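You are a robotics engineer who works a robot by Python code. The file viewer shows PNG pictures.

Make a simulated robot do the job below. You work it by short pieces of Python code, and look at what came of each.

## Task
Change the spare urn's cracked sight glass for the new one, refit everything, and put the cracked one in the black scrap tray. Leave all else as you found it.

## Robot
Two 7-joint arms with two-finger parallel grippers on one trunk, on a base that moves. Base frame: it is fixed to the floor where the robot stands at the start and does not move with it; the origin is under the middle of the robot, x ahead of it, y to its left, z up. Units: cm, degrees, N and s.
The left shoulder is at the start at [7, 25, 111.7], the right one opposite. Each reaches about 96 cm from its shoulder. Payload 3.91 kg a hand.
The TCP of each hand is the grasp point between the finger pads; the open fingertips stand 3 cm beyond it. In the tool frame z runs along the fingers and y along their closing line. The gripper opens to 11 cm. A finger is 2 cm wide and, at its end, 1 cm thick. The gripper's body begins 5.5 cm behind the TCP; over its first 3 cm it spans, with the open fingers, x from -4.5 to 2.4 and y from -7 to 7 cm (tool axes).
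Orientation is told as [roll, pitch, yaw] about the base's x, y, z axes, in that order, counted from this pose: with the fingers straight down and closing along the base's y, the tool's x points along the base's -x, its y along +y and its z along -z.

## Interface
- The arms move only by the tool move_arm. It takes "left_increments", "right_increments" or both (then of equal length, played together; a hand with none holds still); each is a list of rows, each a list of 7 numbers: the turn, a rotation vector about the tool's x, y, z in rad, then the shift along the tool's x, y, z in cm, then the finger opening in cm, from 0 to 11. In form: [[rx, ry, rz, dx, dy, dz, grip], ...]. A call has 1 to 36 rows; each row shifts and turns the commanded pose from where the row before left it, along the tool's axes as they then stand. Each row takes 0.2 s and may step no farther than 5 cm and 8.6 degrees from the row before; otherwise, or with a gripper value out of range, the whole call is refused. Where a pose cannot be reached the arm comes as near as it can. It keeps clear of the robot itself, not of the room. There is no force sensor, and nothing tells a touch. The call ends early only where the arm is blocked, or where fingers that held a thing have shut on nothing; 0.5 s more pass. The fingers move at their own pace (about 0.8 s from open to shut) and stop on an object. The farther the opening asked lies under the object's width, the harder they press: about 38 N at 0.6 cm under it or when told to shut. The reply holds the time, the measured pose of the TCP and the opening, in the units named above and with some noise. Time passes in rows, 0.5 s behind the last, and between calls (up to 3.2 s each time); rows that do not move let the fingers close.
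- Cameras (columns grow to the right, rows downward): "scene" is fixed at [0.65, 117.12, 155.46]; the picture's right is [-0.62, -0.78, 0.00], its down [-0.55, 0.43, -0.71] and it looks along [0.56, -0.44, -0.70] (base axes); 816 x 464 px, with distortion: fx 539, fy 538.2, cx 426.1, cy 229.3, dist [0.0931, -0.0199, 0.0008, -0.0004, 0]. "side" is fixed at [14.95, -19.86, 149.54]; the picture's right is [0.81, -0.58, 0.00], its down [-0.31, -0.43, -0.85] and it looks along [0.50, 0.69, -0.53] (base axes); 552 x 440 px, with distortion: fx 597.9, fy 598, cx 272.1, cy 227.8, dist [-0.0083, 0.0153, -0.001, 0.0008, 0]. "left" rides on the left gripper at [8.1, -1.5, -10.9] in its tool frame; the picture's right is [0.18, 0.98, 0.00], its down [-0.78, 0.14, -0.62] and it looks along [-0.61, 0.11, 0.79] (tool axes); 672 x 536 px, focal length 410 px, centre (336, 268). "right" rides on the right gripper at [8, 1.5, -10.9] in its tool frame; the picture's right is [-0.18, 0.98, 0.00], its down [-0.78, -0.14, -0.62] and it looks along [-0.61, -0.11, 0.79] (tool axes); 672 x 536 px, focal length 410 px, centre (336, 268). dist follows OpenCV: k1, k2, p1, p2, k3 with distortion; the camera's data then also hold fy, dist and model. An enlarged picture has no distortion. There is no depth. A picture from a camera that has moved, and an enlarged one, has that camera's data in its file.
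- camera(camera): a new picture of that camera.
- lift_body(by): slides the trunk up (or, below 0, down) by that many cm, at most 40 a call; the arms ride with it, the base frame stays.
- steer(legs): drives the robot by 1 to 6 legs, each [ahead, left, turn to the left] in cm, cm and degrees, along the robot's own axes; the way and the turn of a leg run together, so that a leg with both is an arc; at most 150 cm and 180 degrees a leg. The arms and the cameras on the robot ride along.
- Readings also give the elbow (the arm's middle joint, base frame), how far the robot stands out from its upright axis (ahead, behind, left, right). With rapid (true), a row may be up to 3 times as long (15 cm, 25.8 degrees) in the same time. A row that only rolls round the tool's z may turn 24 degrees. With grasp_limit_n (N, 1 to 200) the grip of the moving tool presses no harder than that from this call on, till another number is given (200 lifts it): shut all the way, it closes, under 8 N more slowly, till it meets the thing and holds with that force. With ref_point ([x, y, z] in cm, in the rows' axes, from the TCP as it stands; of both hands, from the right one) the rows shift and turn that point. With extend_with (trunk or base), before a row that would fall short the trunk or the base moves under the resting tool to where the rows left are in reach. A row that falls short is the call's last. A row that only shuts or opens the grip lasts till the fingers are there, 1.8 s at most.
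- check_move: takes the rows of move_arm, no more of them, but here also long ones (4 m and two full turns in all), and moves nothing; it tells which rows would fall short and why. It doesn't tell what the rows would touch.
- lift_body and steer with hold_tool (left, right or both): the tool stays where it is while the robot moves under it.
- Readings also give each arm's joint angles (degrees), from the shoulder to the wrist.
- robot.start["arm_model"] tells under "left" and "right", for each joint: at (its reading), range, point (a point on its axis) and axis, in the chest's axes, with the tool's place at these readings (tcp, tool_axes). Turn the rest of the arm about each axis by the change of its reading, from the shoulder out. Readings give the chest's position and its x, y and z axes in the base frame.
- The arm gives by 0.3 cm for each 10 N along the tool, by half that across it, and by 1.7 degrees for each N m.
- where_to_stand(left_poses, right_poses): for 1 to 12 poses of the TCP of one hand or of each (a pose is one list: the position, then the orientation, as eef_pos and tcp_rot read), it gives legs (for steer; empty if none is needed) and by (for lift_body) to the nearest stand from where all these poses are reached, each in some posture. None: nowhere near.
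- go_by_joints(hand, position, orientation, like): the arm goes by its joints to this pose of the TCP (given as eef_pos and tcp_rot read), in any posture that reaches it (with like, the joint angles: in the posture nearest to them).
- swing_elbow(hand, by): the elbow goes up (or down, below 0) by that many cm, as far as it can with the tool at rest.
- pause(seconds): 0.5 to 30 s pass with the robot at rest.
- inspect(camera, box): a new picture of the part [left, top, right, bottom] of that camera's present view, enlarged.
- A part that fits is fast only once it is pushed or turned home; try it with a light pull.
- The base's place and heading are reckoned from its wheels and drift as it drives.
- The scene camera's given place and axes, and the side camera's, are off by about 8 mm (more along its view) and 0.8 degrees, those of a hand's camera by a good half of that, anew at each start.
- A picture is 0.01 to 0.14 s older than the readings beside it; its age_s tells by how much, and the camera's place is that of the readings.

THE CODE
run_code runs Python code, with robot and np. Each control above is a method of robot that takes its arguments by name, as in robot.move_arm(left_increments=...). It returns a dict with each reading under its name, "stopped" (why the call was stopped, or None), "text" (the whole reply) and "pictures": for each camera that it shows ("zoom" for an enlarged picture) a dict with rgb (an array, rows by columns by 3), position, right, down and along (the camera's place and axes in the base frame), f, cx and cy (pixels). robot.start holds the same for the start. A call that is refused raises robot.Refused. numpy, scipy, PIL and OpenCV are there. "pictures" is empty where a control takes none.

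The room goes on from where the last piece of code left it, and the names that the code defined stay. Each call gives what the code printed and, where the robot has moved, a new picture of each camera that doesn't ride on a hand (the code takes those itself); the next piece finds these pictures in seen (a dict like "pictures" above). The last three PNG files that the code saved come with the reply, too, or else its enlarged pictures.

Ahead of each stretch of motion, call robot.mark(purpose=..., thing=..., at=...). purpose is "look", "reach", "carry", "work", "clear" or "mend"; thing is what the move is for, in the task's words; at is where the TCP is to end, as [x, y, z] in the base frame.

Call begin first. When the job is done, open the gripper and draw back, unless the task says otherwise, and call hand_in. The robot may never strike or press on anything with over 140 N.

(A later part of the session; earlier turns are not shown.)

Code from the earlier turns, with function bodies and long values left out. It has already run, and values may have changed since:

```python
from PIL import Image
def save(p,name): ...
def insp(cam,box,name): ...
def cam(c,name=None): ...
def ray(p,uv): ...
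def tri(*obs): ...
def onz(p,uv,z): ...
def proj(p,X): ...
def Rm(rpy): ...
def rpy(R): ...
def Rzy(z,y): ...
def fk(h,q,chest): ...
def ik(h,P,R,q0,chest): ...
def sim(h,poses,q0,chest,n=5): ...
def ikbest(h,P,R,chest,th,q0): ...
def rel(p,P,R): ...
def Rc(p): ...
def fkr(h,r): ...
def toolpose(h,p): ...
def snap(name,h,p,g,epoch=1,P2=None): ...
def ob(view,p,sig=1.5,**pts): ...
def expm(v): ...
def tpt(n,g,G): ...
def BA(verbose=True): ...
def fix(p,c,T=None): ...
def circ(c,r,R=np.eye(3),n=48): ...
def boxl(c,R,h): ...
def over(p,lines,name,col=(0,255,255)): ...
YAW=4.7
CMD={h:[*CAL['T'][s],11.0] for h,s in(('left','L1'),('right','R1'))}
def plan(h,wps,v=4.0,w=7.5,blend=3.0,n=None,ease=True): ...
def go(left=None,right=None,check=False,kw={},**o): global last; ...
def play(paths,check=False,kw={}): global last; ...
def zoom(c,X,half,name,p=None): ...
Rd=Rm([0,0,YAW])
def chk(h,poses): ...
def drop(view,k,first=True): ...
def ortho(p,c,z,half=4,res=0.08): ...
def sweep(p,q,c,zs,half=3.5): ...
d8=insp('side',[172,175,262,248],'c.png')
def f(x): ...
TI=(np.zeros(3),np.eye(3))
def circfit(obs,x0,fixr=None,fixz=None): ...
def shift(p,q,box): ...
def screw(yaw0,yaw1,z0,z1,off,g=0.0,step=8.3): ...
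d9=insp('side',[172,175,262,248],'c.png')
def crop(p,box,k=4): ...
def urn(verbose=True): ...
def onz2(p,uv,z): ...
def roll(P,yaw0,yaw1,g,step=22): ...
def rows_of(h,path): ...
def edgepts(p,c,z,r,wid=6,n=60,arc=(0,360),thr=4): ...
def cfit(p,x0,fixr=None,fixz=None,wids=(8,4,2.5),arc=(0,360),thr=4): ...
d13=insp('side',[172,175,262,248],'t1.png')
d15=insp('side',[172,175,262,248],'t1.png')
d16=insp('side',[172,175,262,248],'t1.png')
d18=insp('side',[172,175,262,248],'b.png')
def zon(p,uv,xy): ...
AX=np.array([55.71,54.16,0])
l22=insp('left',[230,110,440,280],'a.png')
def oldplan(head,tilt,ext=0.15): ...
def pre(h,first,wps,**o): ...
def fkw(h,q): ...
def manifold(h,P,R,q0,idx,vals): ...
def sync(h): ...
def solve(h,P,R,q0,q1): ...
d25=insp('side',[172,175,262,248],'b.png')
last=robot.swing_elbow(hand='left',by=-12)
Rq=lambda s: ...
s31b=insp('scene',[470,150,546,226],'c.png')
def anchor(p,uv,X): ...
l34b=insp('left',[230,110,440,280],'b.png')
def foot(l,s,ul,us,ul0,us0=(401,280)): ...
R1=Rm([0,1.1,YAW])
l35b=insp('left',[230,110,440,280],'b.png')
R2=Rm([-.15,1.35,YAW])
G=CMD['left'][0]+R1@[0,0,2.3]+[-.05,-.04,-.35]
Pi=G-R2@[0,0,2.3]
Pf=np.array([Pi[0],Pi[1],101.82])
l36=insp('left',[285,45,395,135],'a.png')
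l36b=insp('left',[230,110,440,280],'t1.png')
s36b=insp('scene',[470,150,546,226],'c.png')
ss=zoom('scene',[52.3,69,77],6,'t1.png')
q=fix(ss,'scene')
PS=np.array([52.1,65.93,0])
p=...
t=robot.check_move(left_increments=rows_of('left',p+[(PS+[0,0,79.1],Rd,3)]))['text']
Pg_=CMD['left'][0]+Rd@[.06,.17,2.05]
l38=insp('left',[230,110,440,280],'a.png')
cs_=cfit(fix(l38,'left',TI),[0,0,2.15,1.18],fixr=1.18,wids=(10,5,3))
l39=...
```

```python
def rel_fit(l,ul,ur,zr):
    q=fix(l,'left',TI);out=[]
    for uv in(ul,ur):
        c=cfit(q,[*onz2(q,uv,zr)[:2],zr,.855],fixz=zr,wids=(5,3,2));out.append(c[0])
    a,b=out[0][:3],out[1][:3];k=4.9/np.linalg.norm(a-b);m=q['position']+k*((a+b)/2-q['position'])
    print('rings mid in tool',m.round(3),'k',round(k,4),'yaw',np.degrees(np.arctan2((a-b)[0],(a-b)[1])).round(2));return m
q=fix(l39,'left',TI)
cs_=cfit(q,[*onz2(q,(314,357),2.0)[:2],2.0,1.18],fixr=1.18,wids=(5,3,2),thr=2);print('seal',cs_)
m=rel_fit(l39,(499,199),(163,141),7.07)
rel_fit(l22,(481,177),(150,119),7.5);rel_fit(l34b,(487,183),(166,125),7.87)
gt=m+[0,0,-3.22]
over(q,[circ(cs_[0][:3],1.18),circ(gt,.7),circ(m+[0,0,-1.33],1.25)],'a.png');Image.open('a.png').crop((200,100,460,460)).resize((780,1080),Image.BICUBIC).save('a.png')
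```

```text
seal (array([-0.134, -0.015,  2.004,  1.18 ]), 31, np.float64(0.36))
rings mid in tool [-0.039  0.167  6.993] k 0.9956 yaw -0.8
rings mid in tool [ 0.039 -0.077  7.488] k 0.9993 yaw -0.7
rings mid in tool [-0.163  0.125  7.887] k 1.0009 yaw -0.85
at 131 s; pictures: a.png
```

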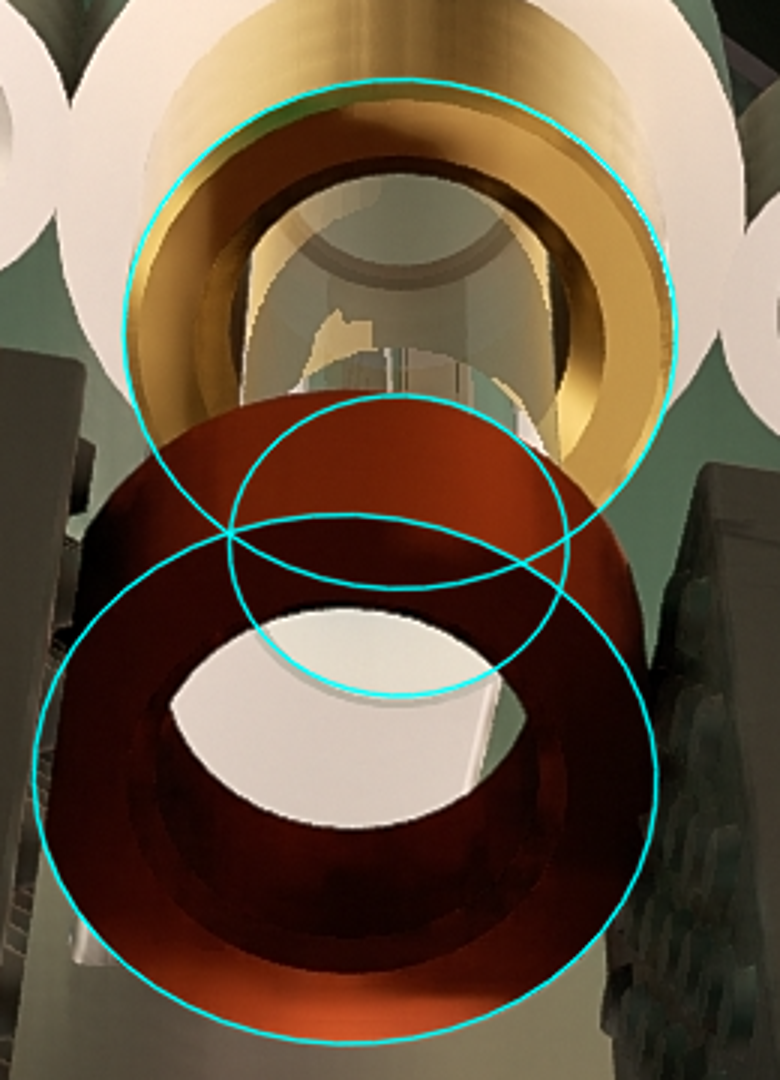

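```python
def rings(mpred,name='a.png'):
    l=insp('left',[230,110,440,280],name);q=fix(l,'left',TI)
    return l,rel_fit(l,proj(q,mpred+[-.035,2.45,0]),proj(q,mpred+[.035,-2.45,0]),mpred[2])
robot.mark(purpose='work',thing='red seal of the sight glass',at=(AX+[0,0,101.6]).tolist())
d=np.array([.045,.18,.5]);go(left=[(CMD['left'][0]+Rd@d,Rd,0)],v=.5,blend=.8)
l40,m=rings(m-d);e=m[:2]+[-.05,0]-cs_[0][:2];print('err',e)
if np.linalg.norm(e)<.1:
    d=np.array([e[0],e[1],m[2]-1.35-3.0+.03]);P0=CMD['left'][0]
    go(left=[(P0+Rd@[e[0],e[1],.2],Rd,0,.3),(P0+Rd@d,Rd,0,.5)],blend=1)
    l41=insp('left',[230,110,440,280],'a.png')
d41=insp('side',[172,175,262,248],'b.png')
```

```text
rows 2 t 131.6 stopped None chest z 119.89
left cmd [ 55.77  54.39 103.8 ] meas-cmd [-0.08 -0.23 -0.14] drot [-0.09 -0.11 -0.2 ] grip 2.25 q [98.1, 61.9, -95.2, 116.7, 94.2, -89.9, 48.7]
rings mid in tool [ 0.007 -0.034  6.485] k 0.9995 yaw -0.75
err [ 0.09080128 -0.01853975]
rows 6 t 133.1 stopped None chest z 119.84
left cmd [ 55.68  54.36 101.64] meas-cmd [-0.18 -0.06 -0.13] drot [-0.09 -0.11 -0.3 ] grip 2.25 q [96.0, 62.2, -95.9, 117.0, 92.2, -88.0, 48.6]
at 133 s; pictures: scene, side, a.png, b.png
```

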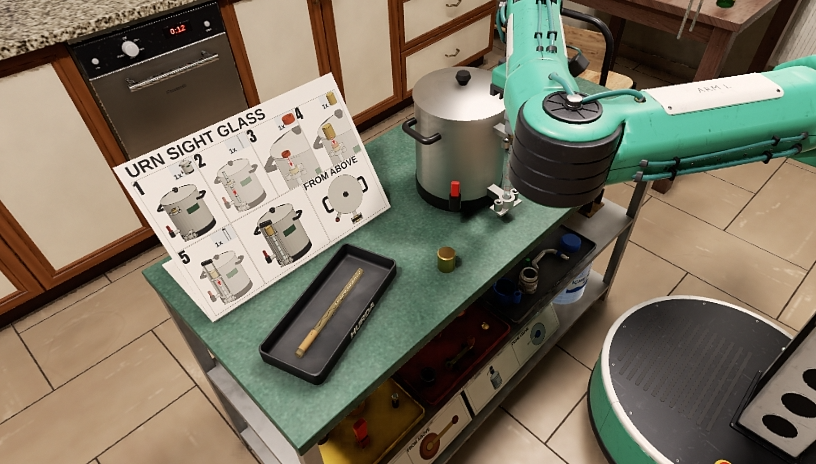

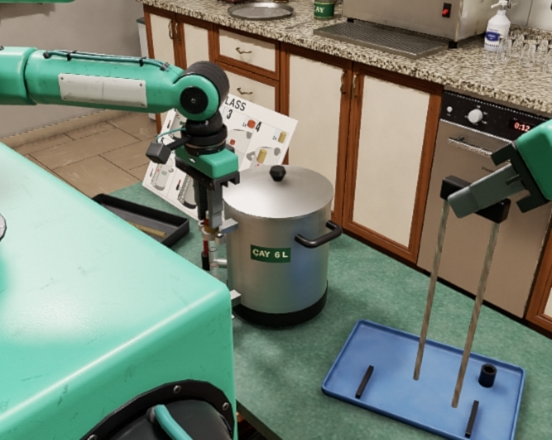

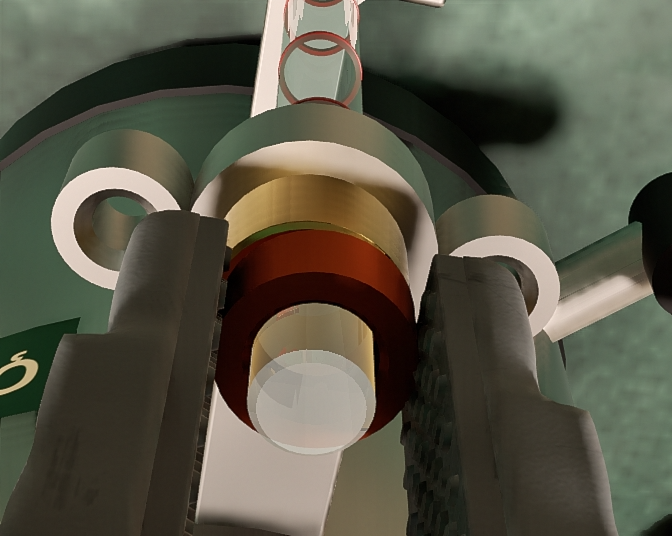

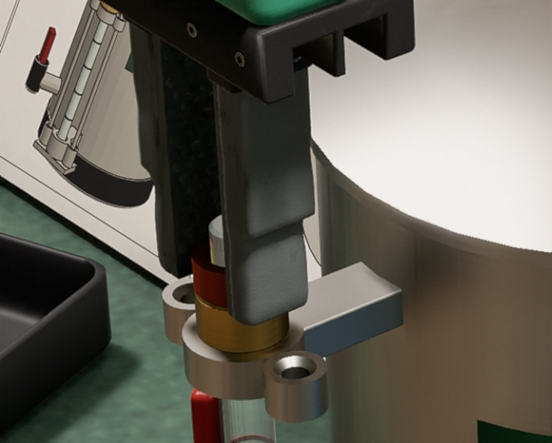

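```python
PC=np.array([52.62,72.75,0]);P0=CMD['left'][0]+[.05,-.1,0]
robot.mark(purpose='clear',thing='red seal of the sight glass',at=(P0+[0,0,4]).round(1).tolist())
play({'left':[(P0,Rd,0),(P0,Rd,3.8)]})
robot.mark(purpose='reach',thing='brass cap of the sight glass',at=[52.7,72.6,80.4])
go(left=[(P0+[0,0,4.5],Rd,3.8,2),(PC+[0,-3,104.5],Rd,5,3.8),(PC+[0,0,87],Rd,5.2),(PC+[0,0,84.3],Rd,5.2,2)],blend=2.5)
l42=insp('left',[200,80,470,330],'a.png');print(toolpose('left',l42)[0]-CMD['left'][0])
d42=insp('side',[172,175,262,248],'t1.png')
Image.fromarray(np.hstack([crop(p,(160,195,330,400),3) for p in(d18,d42)])).save('b.png')
cc_=cfit(fix(l42,'left',TI),[0,0,4.1,1.545],fixr=1.545,wids=(8,6,4,3));print(cc_);over(fix(l42,'left',TI),[circ(cc_[0][:3],1.545)],'a.png')
```

```text
rows 2 t 133.9 stopped None chest z 119.94
left cmd [ 55.73  54.26 101.64] meas-cmd [-0.2  -0.02 -0.28] drot [-0.1  -0.01 -0.3 ] grip 3.83 q [95.8, 62.1, -96.0, 117.0, 92.0, -87.8, 48.7]
rows 15 t 137.7 stopped None chest z 119.91
left cmd [52.62 72.75 84.3 ] meas-cmd [ 0.05 -0.01 -0.14] drot [-0.18 -0.22 -0.3 ] grip 5.03 q [82.5, 74.3, -105.9, 100.0, 83.6, -67.2, 21.2]
[ 0.0802705   0.09236979 -0.00912903]
(array([ 0.107, -0.165,  3.873,  1.545]), 48, np.float64(1.03))
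at 138 s; pictures: scene, side, t1.png, b.png, a.png
```

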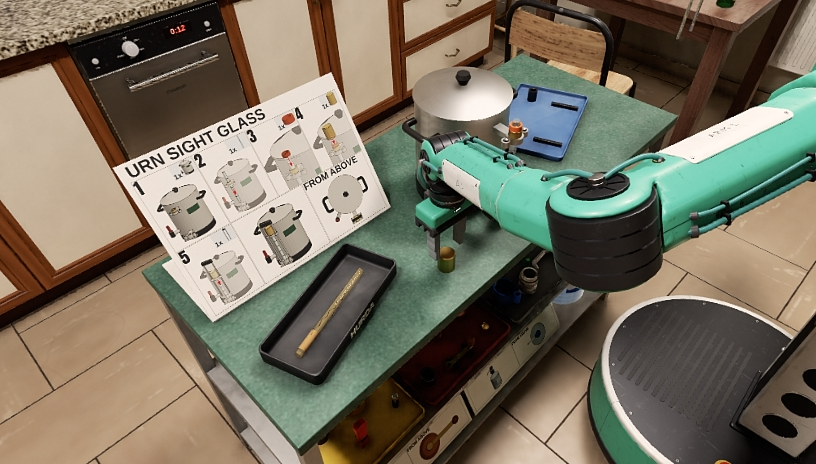

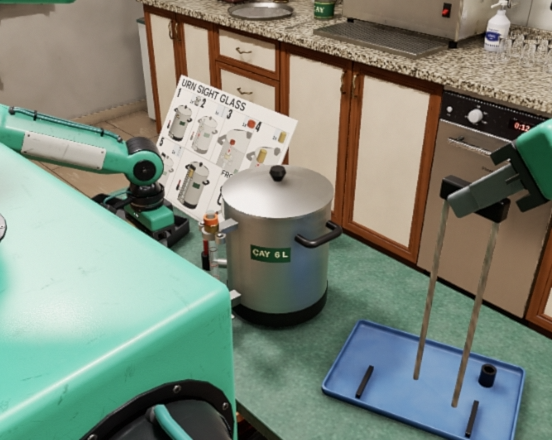

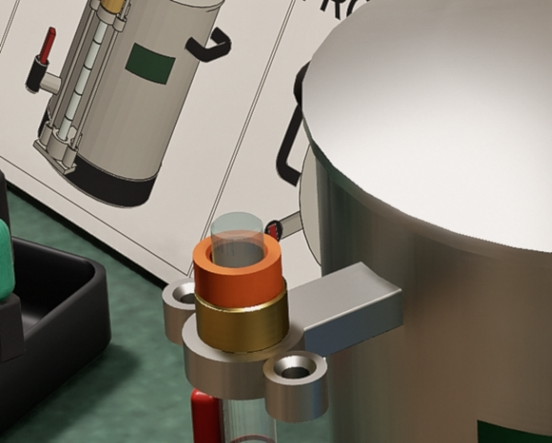

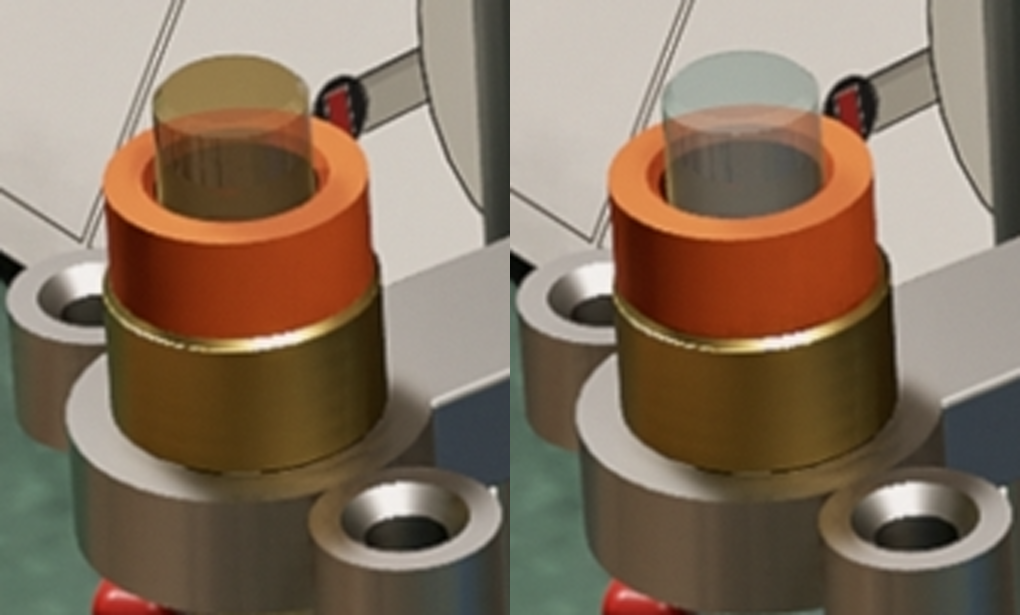

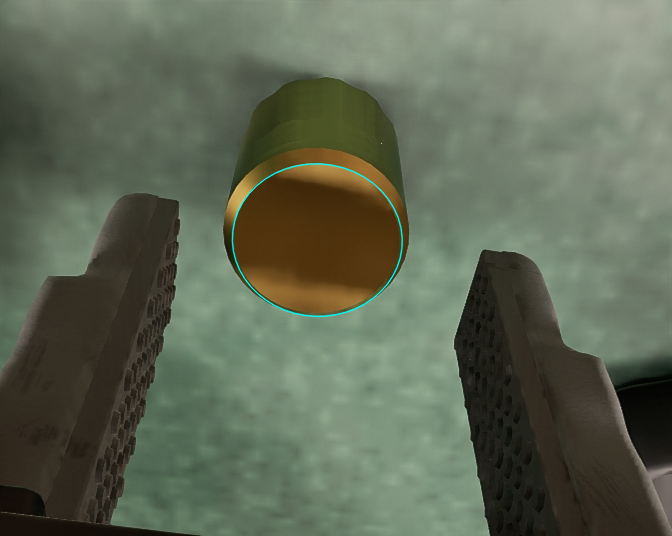

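```python
cc_=cfit(fix(l42,'left',TI),[0,-.15,4.1,1.545],fixr=1.545,wids=(4,3,2),arc=(-125,125));print(cc_)
CMD['left'][1]=Rm([-.12,-.12,YAW-.2])
Pg_=CMD['left'][0]+Rd@[.03,-.15,3.72]
play({'left':plan('left',[(Pg_,Rd,4.8)],v=1.3,blend=1.5)+[(Pg_,Rd,0)]},kw=dict(grasp_limit_n=30))
l43=insp('left',[200,80,470,330],'a.png');cc_=cfit(fix(l43,'left',TI),[0,0,.35,1.545],fixr=1.545,wids=(8,5,3));print(cc_)
Y1=YAW+114;A2=AX+[.15,.08,0]
p=plan('left',[(Pg_+[0,0,3],Rd,0,2),(PC+[0,-1,106],Rm([0,0,YAW+55]),0),(A2+[-.5,2,106.8],Rm([0,0,Y1-5]),0,3.2),(A2+[0,0,105.7],Rm([0,0,Y1]),0,1.2)],blend=2.5,w=8)
t=robot.check_move(left_increments=rows_of('left',p+[(A2+[0,0,102],Rm([0,0,Y1]),0)]+[(A2+[0,0,102],Rm([0,0,Y1-k*82]),0) for k in(1,2,3,4)]))['text'];print(len(p),t)
if t.startswith('every') and 3.2<last['left_gripper_width']<3.6:
    robot.mark(purpose='carry',thing='brass cap of the sight glass',at=(AX+[0,0,102.1]).tolist())
    play({'left':p})
    l44=insp('left',[200,50,470,300],'a.png');print(toolpose('left',l44)[0]-CMD['left'][0])
    d44=insp('side',[172,175,262,248],'b.png');s44t=insp('scene',[480,80,556,156],'c.png')
```

```text
(array([-0.04 , -0.172,  4.22 ,  1.545]), 54, np.float64(0.36))
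rows 6 t 139.7 stopped None chest z 119.91
left cmd [52.6  72.6  80.58] meas-cmd [-0.06 -0.2  -0.15] drot [-0.21  0.08  0.2 ] grip 3.48 q [78.6, 72.2, -106.6, 97.5, 82.4, -63.1, 22.2]
(array([-0.077, -0.027,  0.453,  1.545]), 56, np.float64(0.57))
20 every row is in reach
rows 20 t 144.1 stopped None chest z 119.88
left cmd [ 55.86  54.24 105.7 ] meas-cmd [ 0.31 -0.12 -0.01] drot [-0.09 -0.05  0.2 ] grip 3.48 q [100.3, 61.3, -94.7, 115.7, 96.3, -91.8, 162.8]
[ 0.20800908 -0.09027419 -0.05069092]
at 144 s; pictures: scene, side, a.png, b.png, c.png
```

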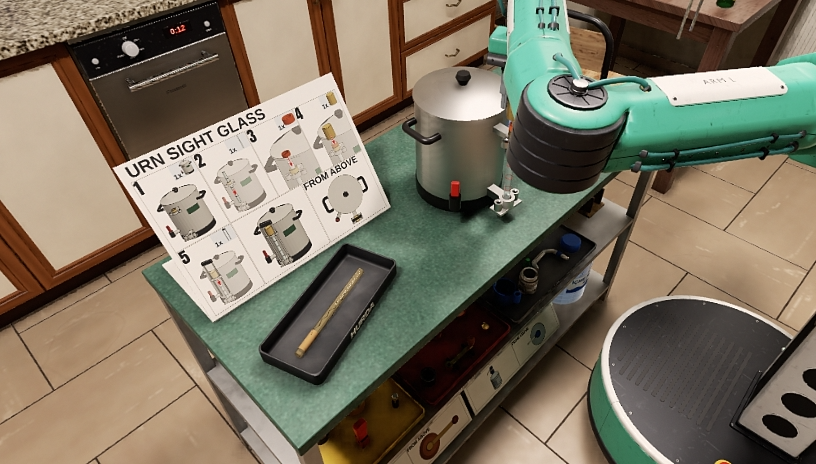

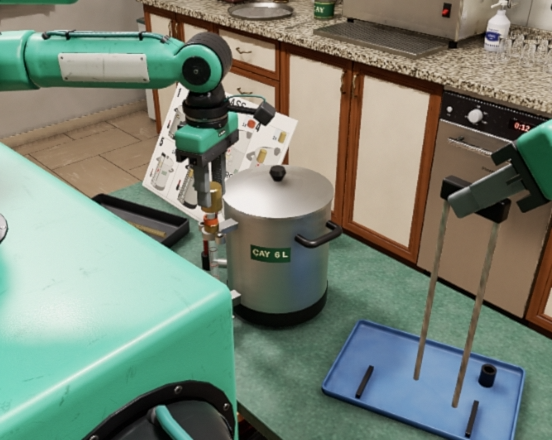

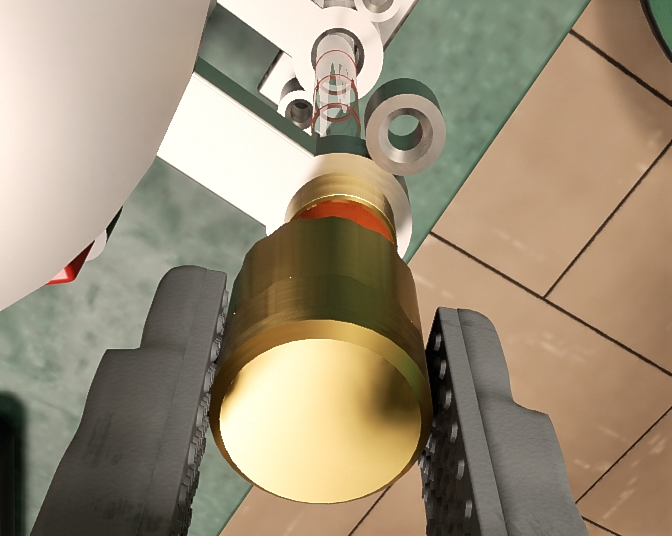

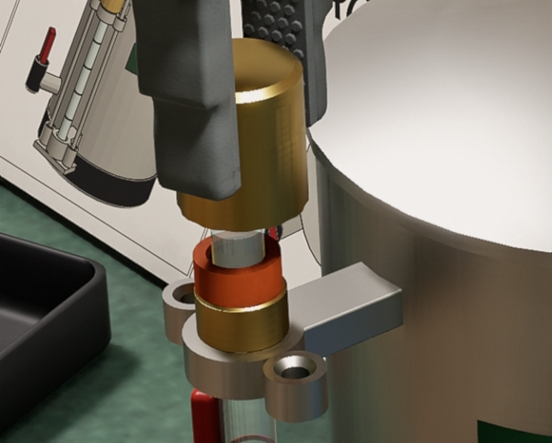

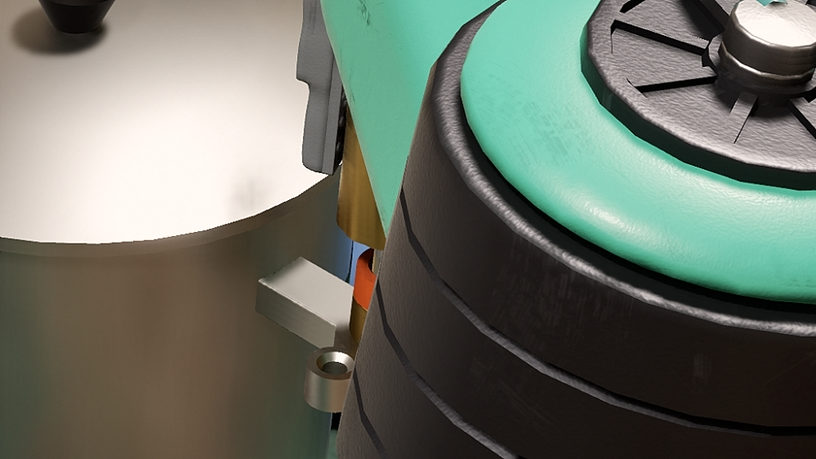

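```python
UY=3.85;eyu=np.array([-np.sin(np.radians(UY)),np.cos(np.radians(UY)),0]);exu=np.array([eyu[1],-eyu[0],0])
def axis_tool(l,sides=(-1,),name=None):
    P,R=toolpose('left',l);P=(P+np.array(last['left_eef_pos']))/2;q=fix(l,'left',TI);ms=[];L=[]
    for s in sides:
        x=R.T@(AX+s*2.45*eyu+[0,0,97.19]-P)
        c=cfit(q,[*x,.855],fixz=x[2],fixr=.855,wids=(7,5,3,2));c2=cfit(q,c[0],fixr=.855,wids=(2,2))
        print('ring',s,'pred',x.round(2),c,c2[0]);ms.append(c[0][:3]-R.T@(s*2.45*eyu));L.append(circ(c[0][:3],.855))
    m=np.mean(ms,0)
    if name: over(q,L+[circ(m+[0,0,-1.33],1.25),circ(m,1.65)],name)
    return m
m=axis_tool(l44,name='a.png');cc_=cfit(fix(l44,'left',TI),cc_[0],fixr=1.545,wids=(4,3));print(m,cc_)
print('world move',CMD['left'][1]@np.r_[m[:2]-cc_[0][:2],0])
q=fix(d44,'side');print(zon(q,(240.5,130),AX)-AX)
```

```text
ring -1 pred [2.   1.37 8.48] (array([2.027, 1.335, 8.483, 0.855]), 59, np.float64(0.46)) [2.011 1.342 8.539 0.855]
[-0.19362658  0.29995922  8.48014505] (array([-0.096, -0.02 ,  0.503,  1.545]), 58, np.float64(0.36))
world move [-0.32753358 -0.06801915  0.        ]
[  0.22  -0.12 103.35]
at 144 s; pictures: a.png
```

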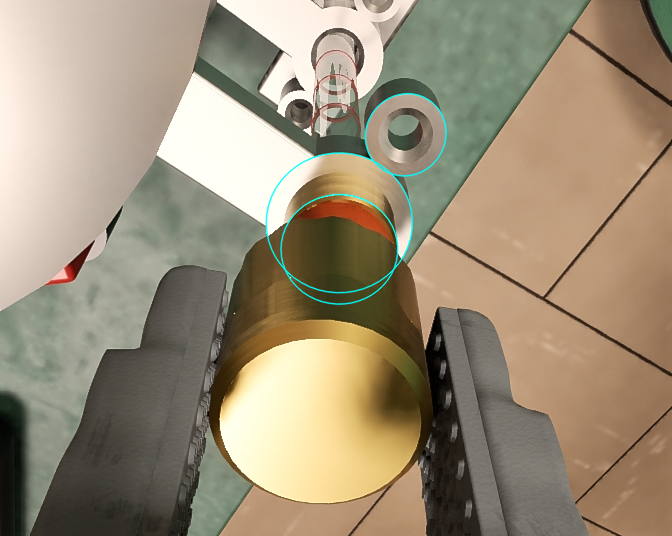

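```python
robot.mark(purpose='work',thing='brass cap of the sight glass',at=(AX+[0,0,101.8]).tolist())
RY=CMD['left'][1]
go(left=[(CMD['left'][0]+[-.32,-.05,-1.15],RY,0)],v=.6,blend=1)
l45=insp('left',[200,50,470,300],'a.png');m=axis_tool(l45,name='a.png');e=RY@np.r_[m[:2]-cc_[0][:2],0];print(m,'err',e)
if np.linalg.norm(e)<.16:
    P0=CMD['left'][0]+e
    go(left=[(P0+[0,0,-.25],RY,0,.3),([P0[0],P0[1],102.15],RY,0,.5)],blend=1)
l46=insp('left',[200,50,470,300],'a.png');print(toolpose('left',l46)[0]-CMD['left'][0]);print(axis_tool(l46,name='a.png'),cfit(fix(l46,'left',TI),cc_[0],fixr=1.545,wids=(4,3)))
d46=insp('side',[172,175,262,248],'t1.png')
Image.fromarray(np.hstack([crop(p,(170,290,340,420),3) for p in(d16,d46)])).save('b.png')
```

```text
rows 3 t 145.1 stopped None chest z 119.88
left cmd [ 55.54  54.19 104.55] meas-cmd [ 0.22 -0.16 -0.05] drot [-0.1   0.18  0.1 ] grip 3.48 q [99.2, 61.8, -95.1, 116.7, 95.1, -90.7, 163.0]
ring -1 pred [2.14 1.01 7.29] (array([2.185, 0.975, 7.286, 0.855]), 60, np.float64(0.47)) [2.175 0.979 7.32  0.855]
[-0.03771247 -0.05555629  7.28426674] err [ 0.0591791  -0.03405172  0.        ]
rows 7 t 146.7 stopped None chest z 119.74
left cmd [ 55.6   54.16 102.15] meas-cmd [ 0.12 -0.23  0.26] drot [-0.14  0.04  0.1 ] grip 3.48 q [97.0, 61.9, -95.8, 116.9, 92.9, -88.6, 163.1]
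[ 0.26724859 -0.00962417  0.20673873]
ring -1 pred [2.06 1.05 5.2 ] (array([2.078, 1.033, 5.197, 0.855]), 56, np.float64(0.39)) [2.072 1.035 5.216 0.855]
[-0.14660018  0.00653229  5.19274611] (array([-0.077, -0.018,  0.503,  1.545]), 57, np.float64(0.28))
at 147 s; pictures: scene, side, a.png, t1.png, b.png
```

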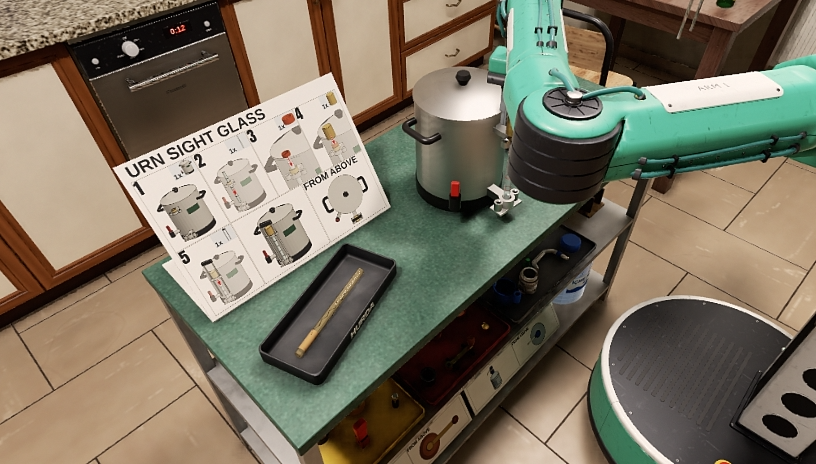

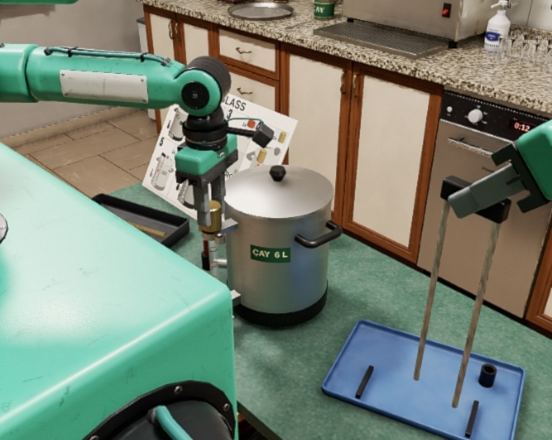

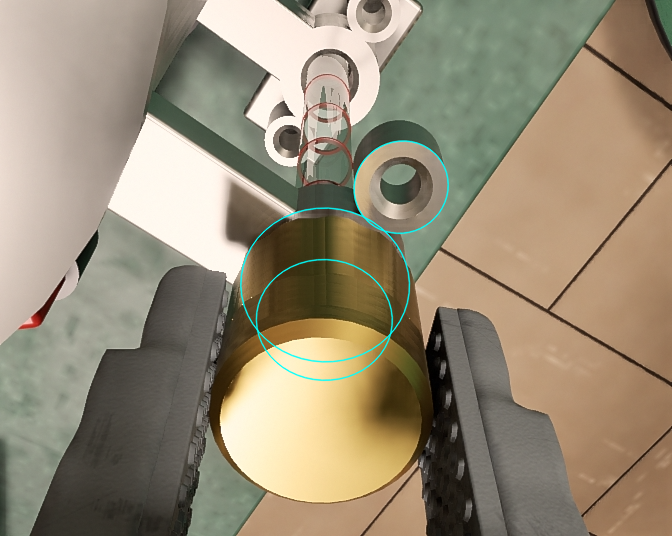

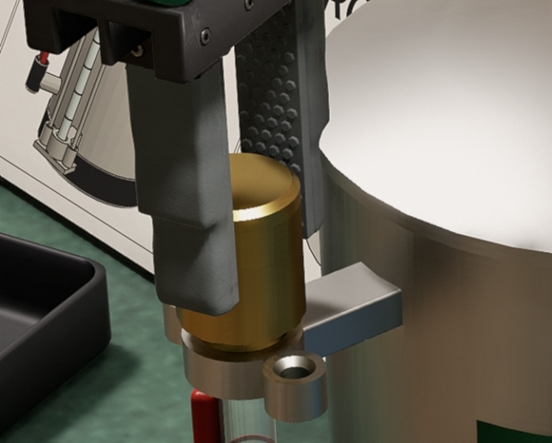

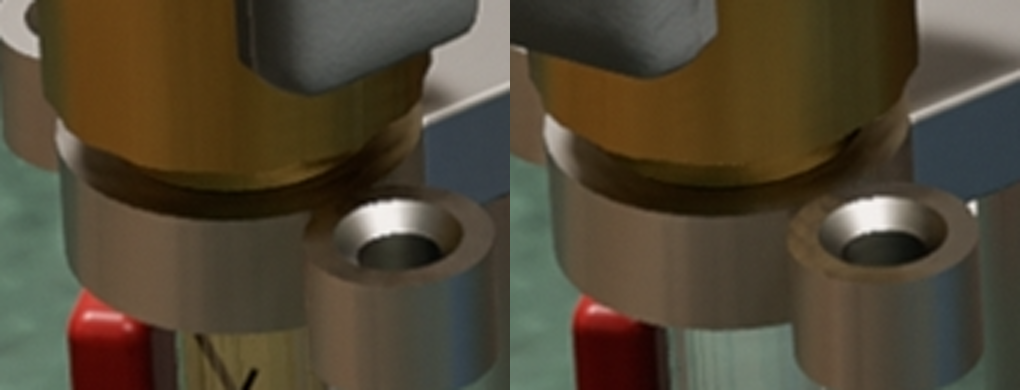

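```python
Y0=Y1-326
P=np.array([55.63,54.18,102.13])
play({'left':[(P,Rm([0,0,Y1-6]),0)]+roll(P,Y1-6,Y0,0,18)},kw=dict(grasp_limit_n=200))
def capstate(ref=None):
    l=insp('left',[200,50,470,300],'a.png');print(toolpose('left',l)[0]-CMD['left'][0])
    c=cfit(fix(l,'left',TI),cc_[0],fixr=1.545,wids=(8,5,3));print('cap in tool',c)
    d=insp('side',[172,175,262,248],'t1.png');urn()
    Image.fromarray(np.hstack([crop(p,(170,290,340,420),3) for p in(ref or [d8])+[d]])).save('b.png');save(l,'a.png')
    return l,d
l47,d47=capstate([d46,d15])
```

```text
rows 21 t 151.5 stopped None chest z 120.27
left cmd [ 55.63  54.18 102.13] meas-cmd [ 0.21 -0.1   0.15] drot [ 0.09 -0.27  0.2 ] grip 3.42 q [94.2, 62.0, -93.2, 116.8, 91.7, -89.3, -162.6]
[ 0.31194996 -0.06555956  0.17068418]
cap in tool (array([-0.041, -0.025,  0.427,  1.545]), 56, np.float64(1.01))
urn shift [-0.279  0.431  0.   ] 0.93
at 151 s; pictures: scene, side, t1.png, b.png, a.png
```

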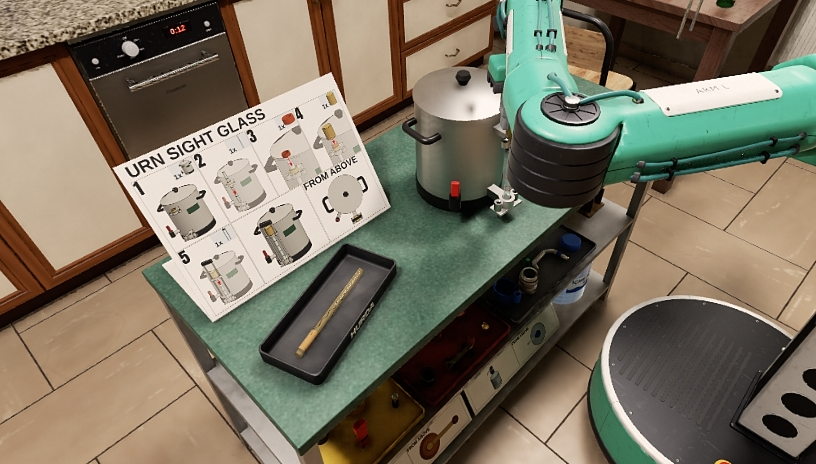

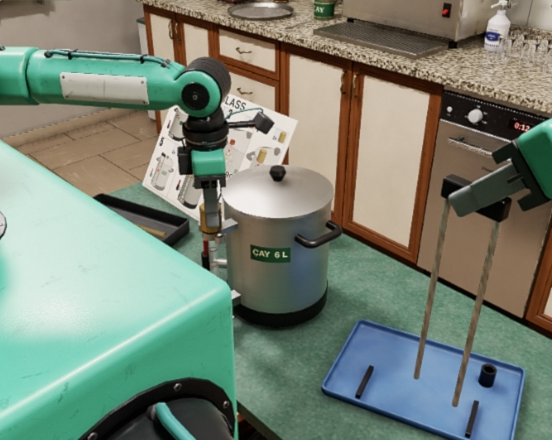

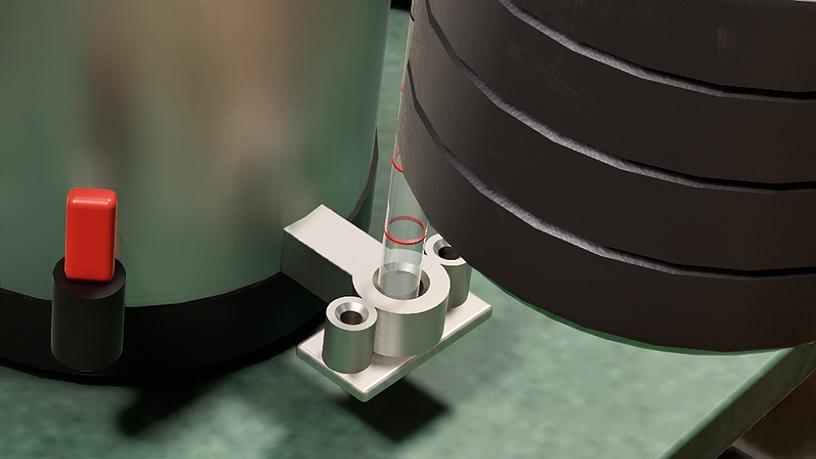

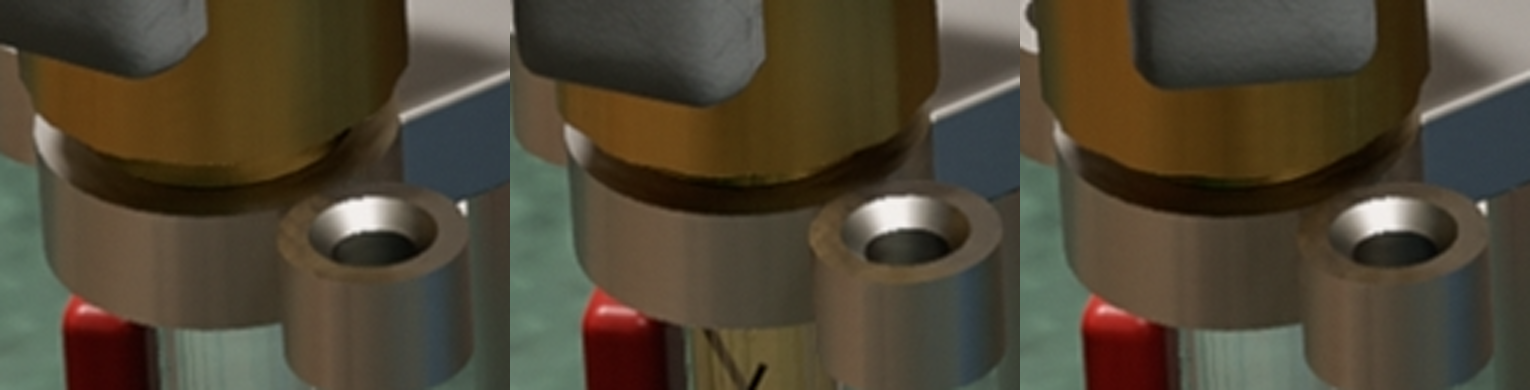

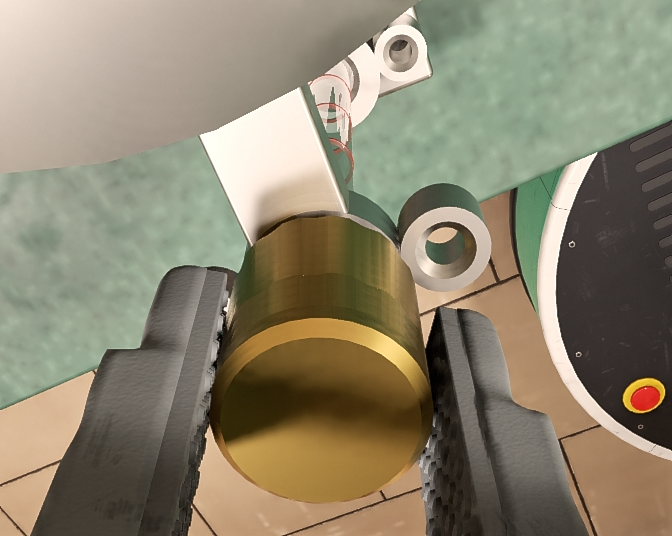

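```python
def stroke(z,ang=326,Ya=None,step=18):
    global P
    Ya=Y1 if Ya is None else Ya
    P=np.array([P[0],P[1],z]);Rs=Rm([0,0,Y0])
    play({'left':[(P,Rs,4.6),(P,Rs,4.6)]+roll(P,Y0,Ya,4.6)})
    l=insp('left',[200,50,470,300],'t1.png');c=cfit(fix(l,'left',TI),[0,0,.45,1.545],fixr=1.545,wids=(12,8,5,3));print('cap in tool',c)
    e=Rm([0,0,Ya])@np.r_[c[0][:2]+[0,.018],0]
    if np.linalg.norm(e)>.4 or c[2]>1.2: print('check');return False
    P=P+e;Pb=P-[0,0,.1]
    play({'left':[(P,Rm([0,0,Ya]),4.6),(P,Rm([0,0,Ya]),0),(Pb,Rm([0,0,Ya-6]),0)]+roll(Pb,Ya-6,Ya-ang,0,step)});return True
if stroke(102.1): l48,d48=capstate([d47,d13])
```

```text
rows 19 t 155.9 stopped None chest z 119.84
left cmd [ 55.63  54.18 102.1 ] meas-cmd [ 0.08 -0.03 -0.13] drot [0.08 0.27 0.1 ] grip 4.65 q [96.8, 61.7, -96.2, 116.7, 92.9, -88.5, 163.3]
cap in tool (array([ 0.589, -0.1  , -0.495,  1.545]), 37, np.float64(1.25))
check
at 156 s; pictures: scene, side, t1.png
```

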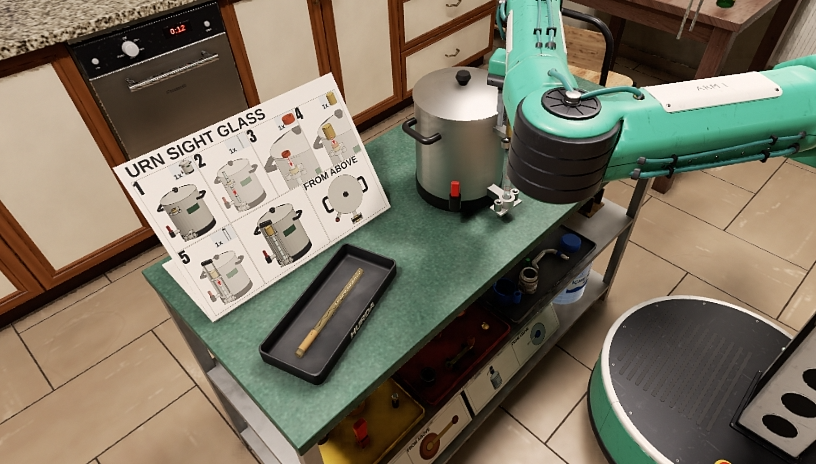

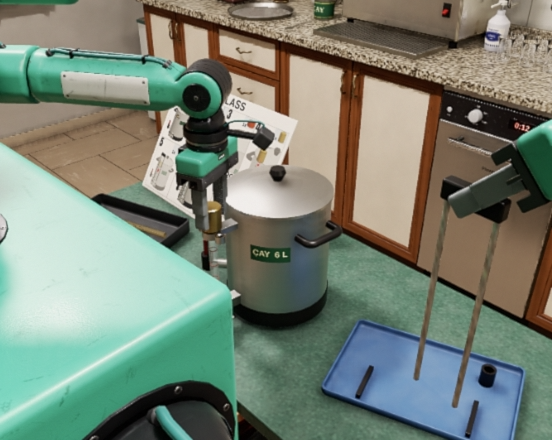

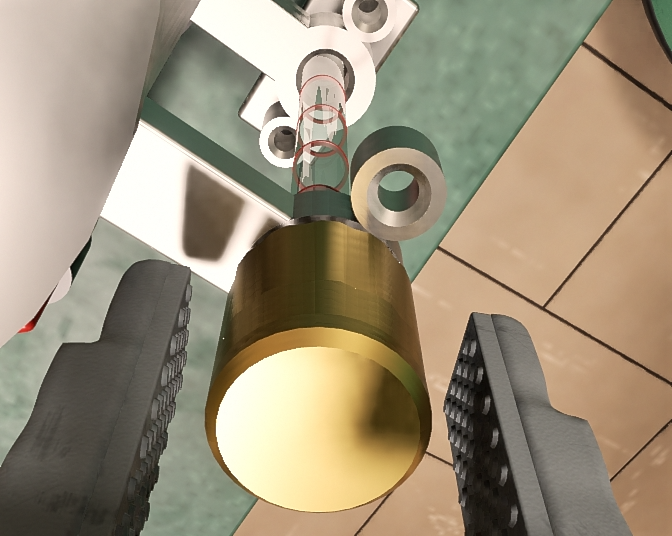

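```python
def windback(z,Ya):
    global P
    P=np.array([P[0],P[1],z]);Rs=Rm([0,0,Y0])
    play({'left':[(P,Rs,4.6),(P,Rs,4.6)]+roll(P,Y0,Ya,4.6)})
def turn(Ya,ang,sides=(-1,),step=18):
    global P
    l=insp('left',[200,50,470,300],'t1.png');m=axis_tool(l,sides);e=Rm([0,0,Ya])@np.r_[m[:2]+[0,.018],0];print(m,e)
    if np.linalg.norm(e)>.35: print('check');return False
    P=P+e;Pb=P-[0,0,.1]
    play({'left':[(P,Rm([0,0,Ya]),4.6),(P,Rm([0,0,Ya]),0),(Pb,Rm([0,0,Ya-6]),0)]+roll(Pb,Ya-6,Ya-ang,0,step)});return True
if turn(Y1,326): l48,d48=capstate([d47,d13])
```

```text
ring -1 pred [2.19 1.02 4.86] (array([2.064, 0.976, 4.862, 0.855]), 60, np.float64(0.42)) [2.069 0.974 4.848 0.855]
[-0.15675566 -0.05876448  4.85939448] [-0.03952134  0.15707368  0.        ]
rows 23 t 161.5 stopped None chest z 119.58
left cmd [ 55.59  54.34 102.  ] meas-cmd [ 0.18 -0.19 -0.2 ] drot [ 0.09 -0.05  0.2 ] grip 3.43 q [95.9, 62.1, -94.9, 117.1, 92.4, -89.0, -162.7]
[ 0.08625499 -0.16221485 -0.02258909]
cap in tool (array([ 0.087, -0.023,  0.221,  1.545]), 52, np.float64(0.75))
urn shift [-0.278  0.432  0.   ] 0.93
at 162 s; pictures: scene, side, t1.png, b.png, a.png
```

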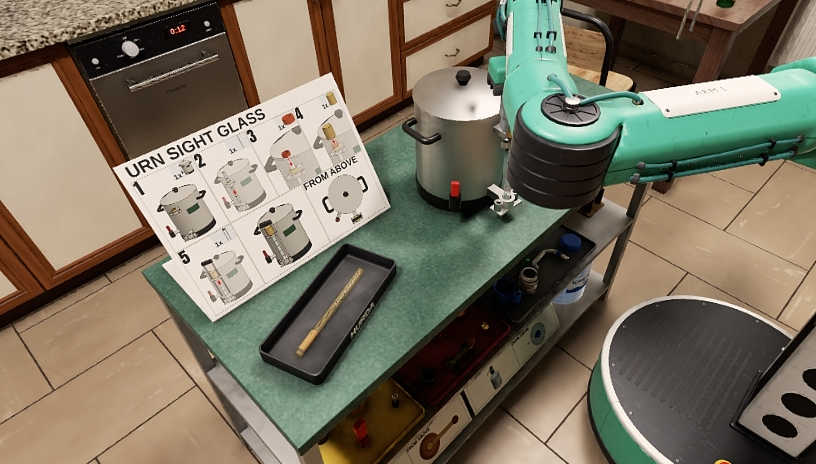

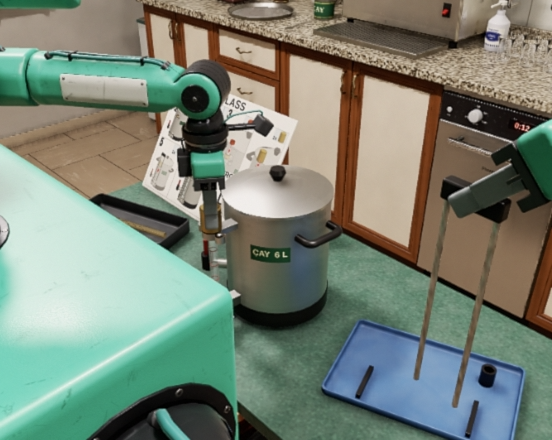

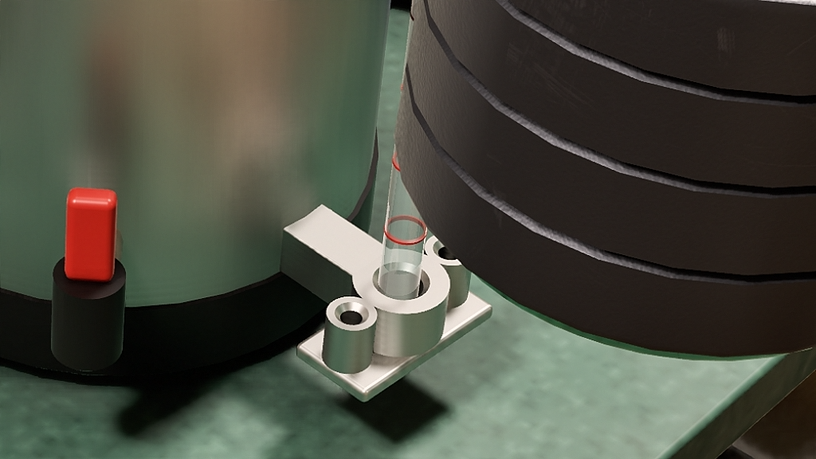

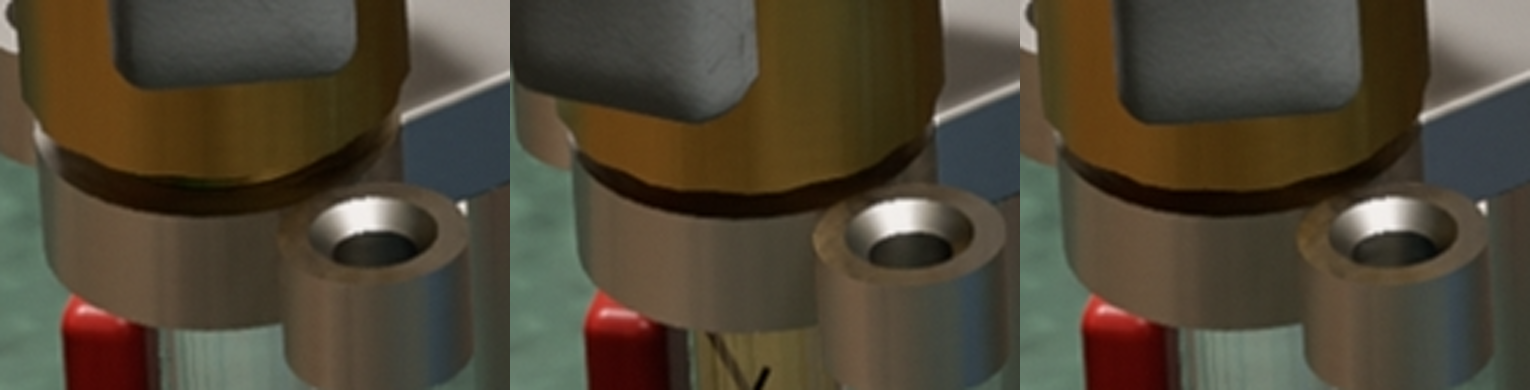

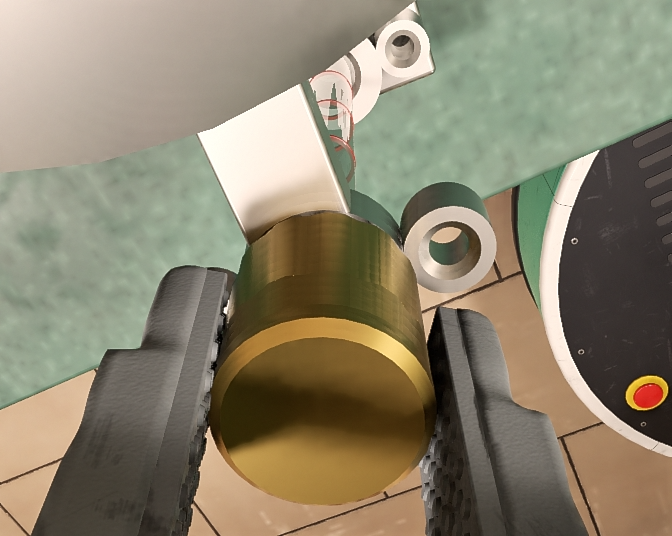

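```python
windback(102.05,Y1)
if turn(Y1,326): l49,d49=capstate([d8,d9])
```

```text
rows 19 t 166.6 stopped None chest z 119.74
left cmd [ 55.59  54.34 102.05] meas-cmd [-0.   -0.08 -0.24] drot [-0.1   0.18  0.2 ] grip 4.64 q [97.2, 62.1, -96.7, 117.1, 92.8, -88.1, 163.2]
ring -1 pred [2.36 0.99 4.66] (array([2.32 , 0.928, 4.66 , 0.855]), 57, np.float64(0.56)) [2.28  0.945 4.775 0.855]
[ 0.09815493 -0.10442315  4.65736946] [ 0.12294204 -0.04459379  0.        ]
rows 23 t 171.8 stopped None chest z 119.6
left cmd [ 55.71  54.29 101.95] meas-cmd [ 0.1 -0.1 -0.2] drot [-0.13  0.18  0.2 ] grip 3.43 q [95.5, 61.9, -94.6, 116.5, 92.5, -89.1, -163.0]
[ 0.1495119  -0.00628246 -0.18391162]
cap in tool (array([ 0.094, -0.011,  0.231,  1.545]), 52, np.float64(0.63))
urn shift [-0.248  0.406  0.   ] 0.93
at 172 s; pictures: scene, side, t1.png, b.png, a.png
```

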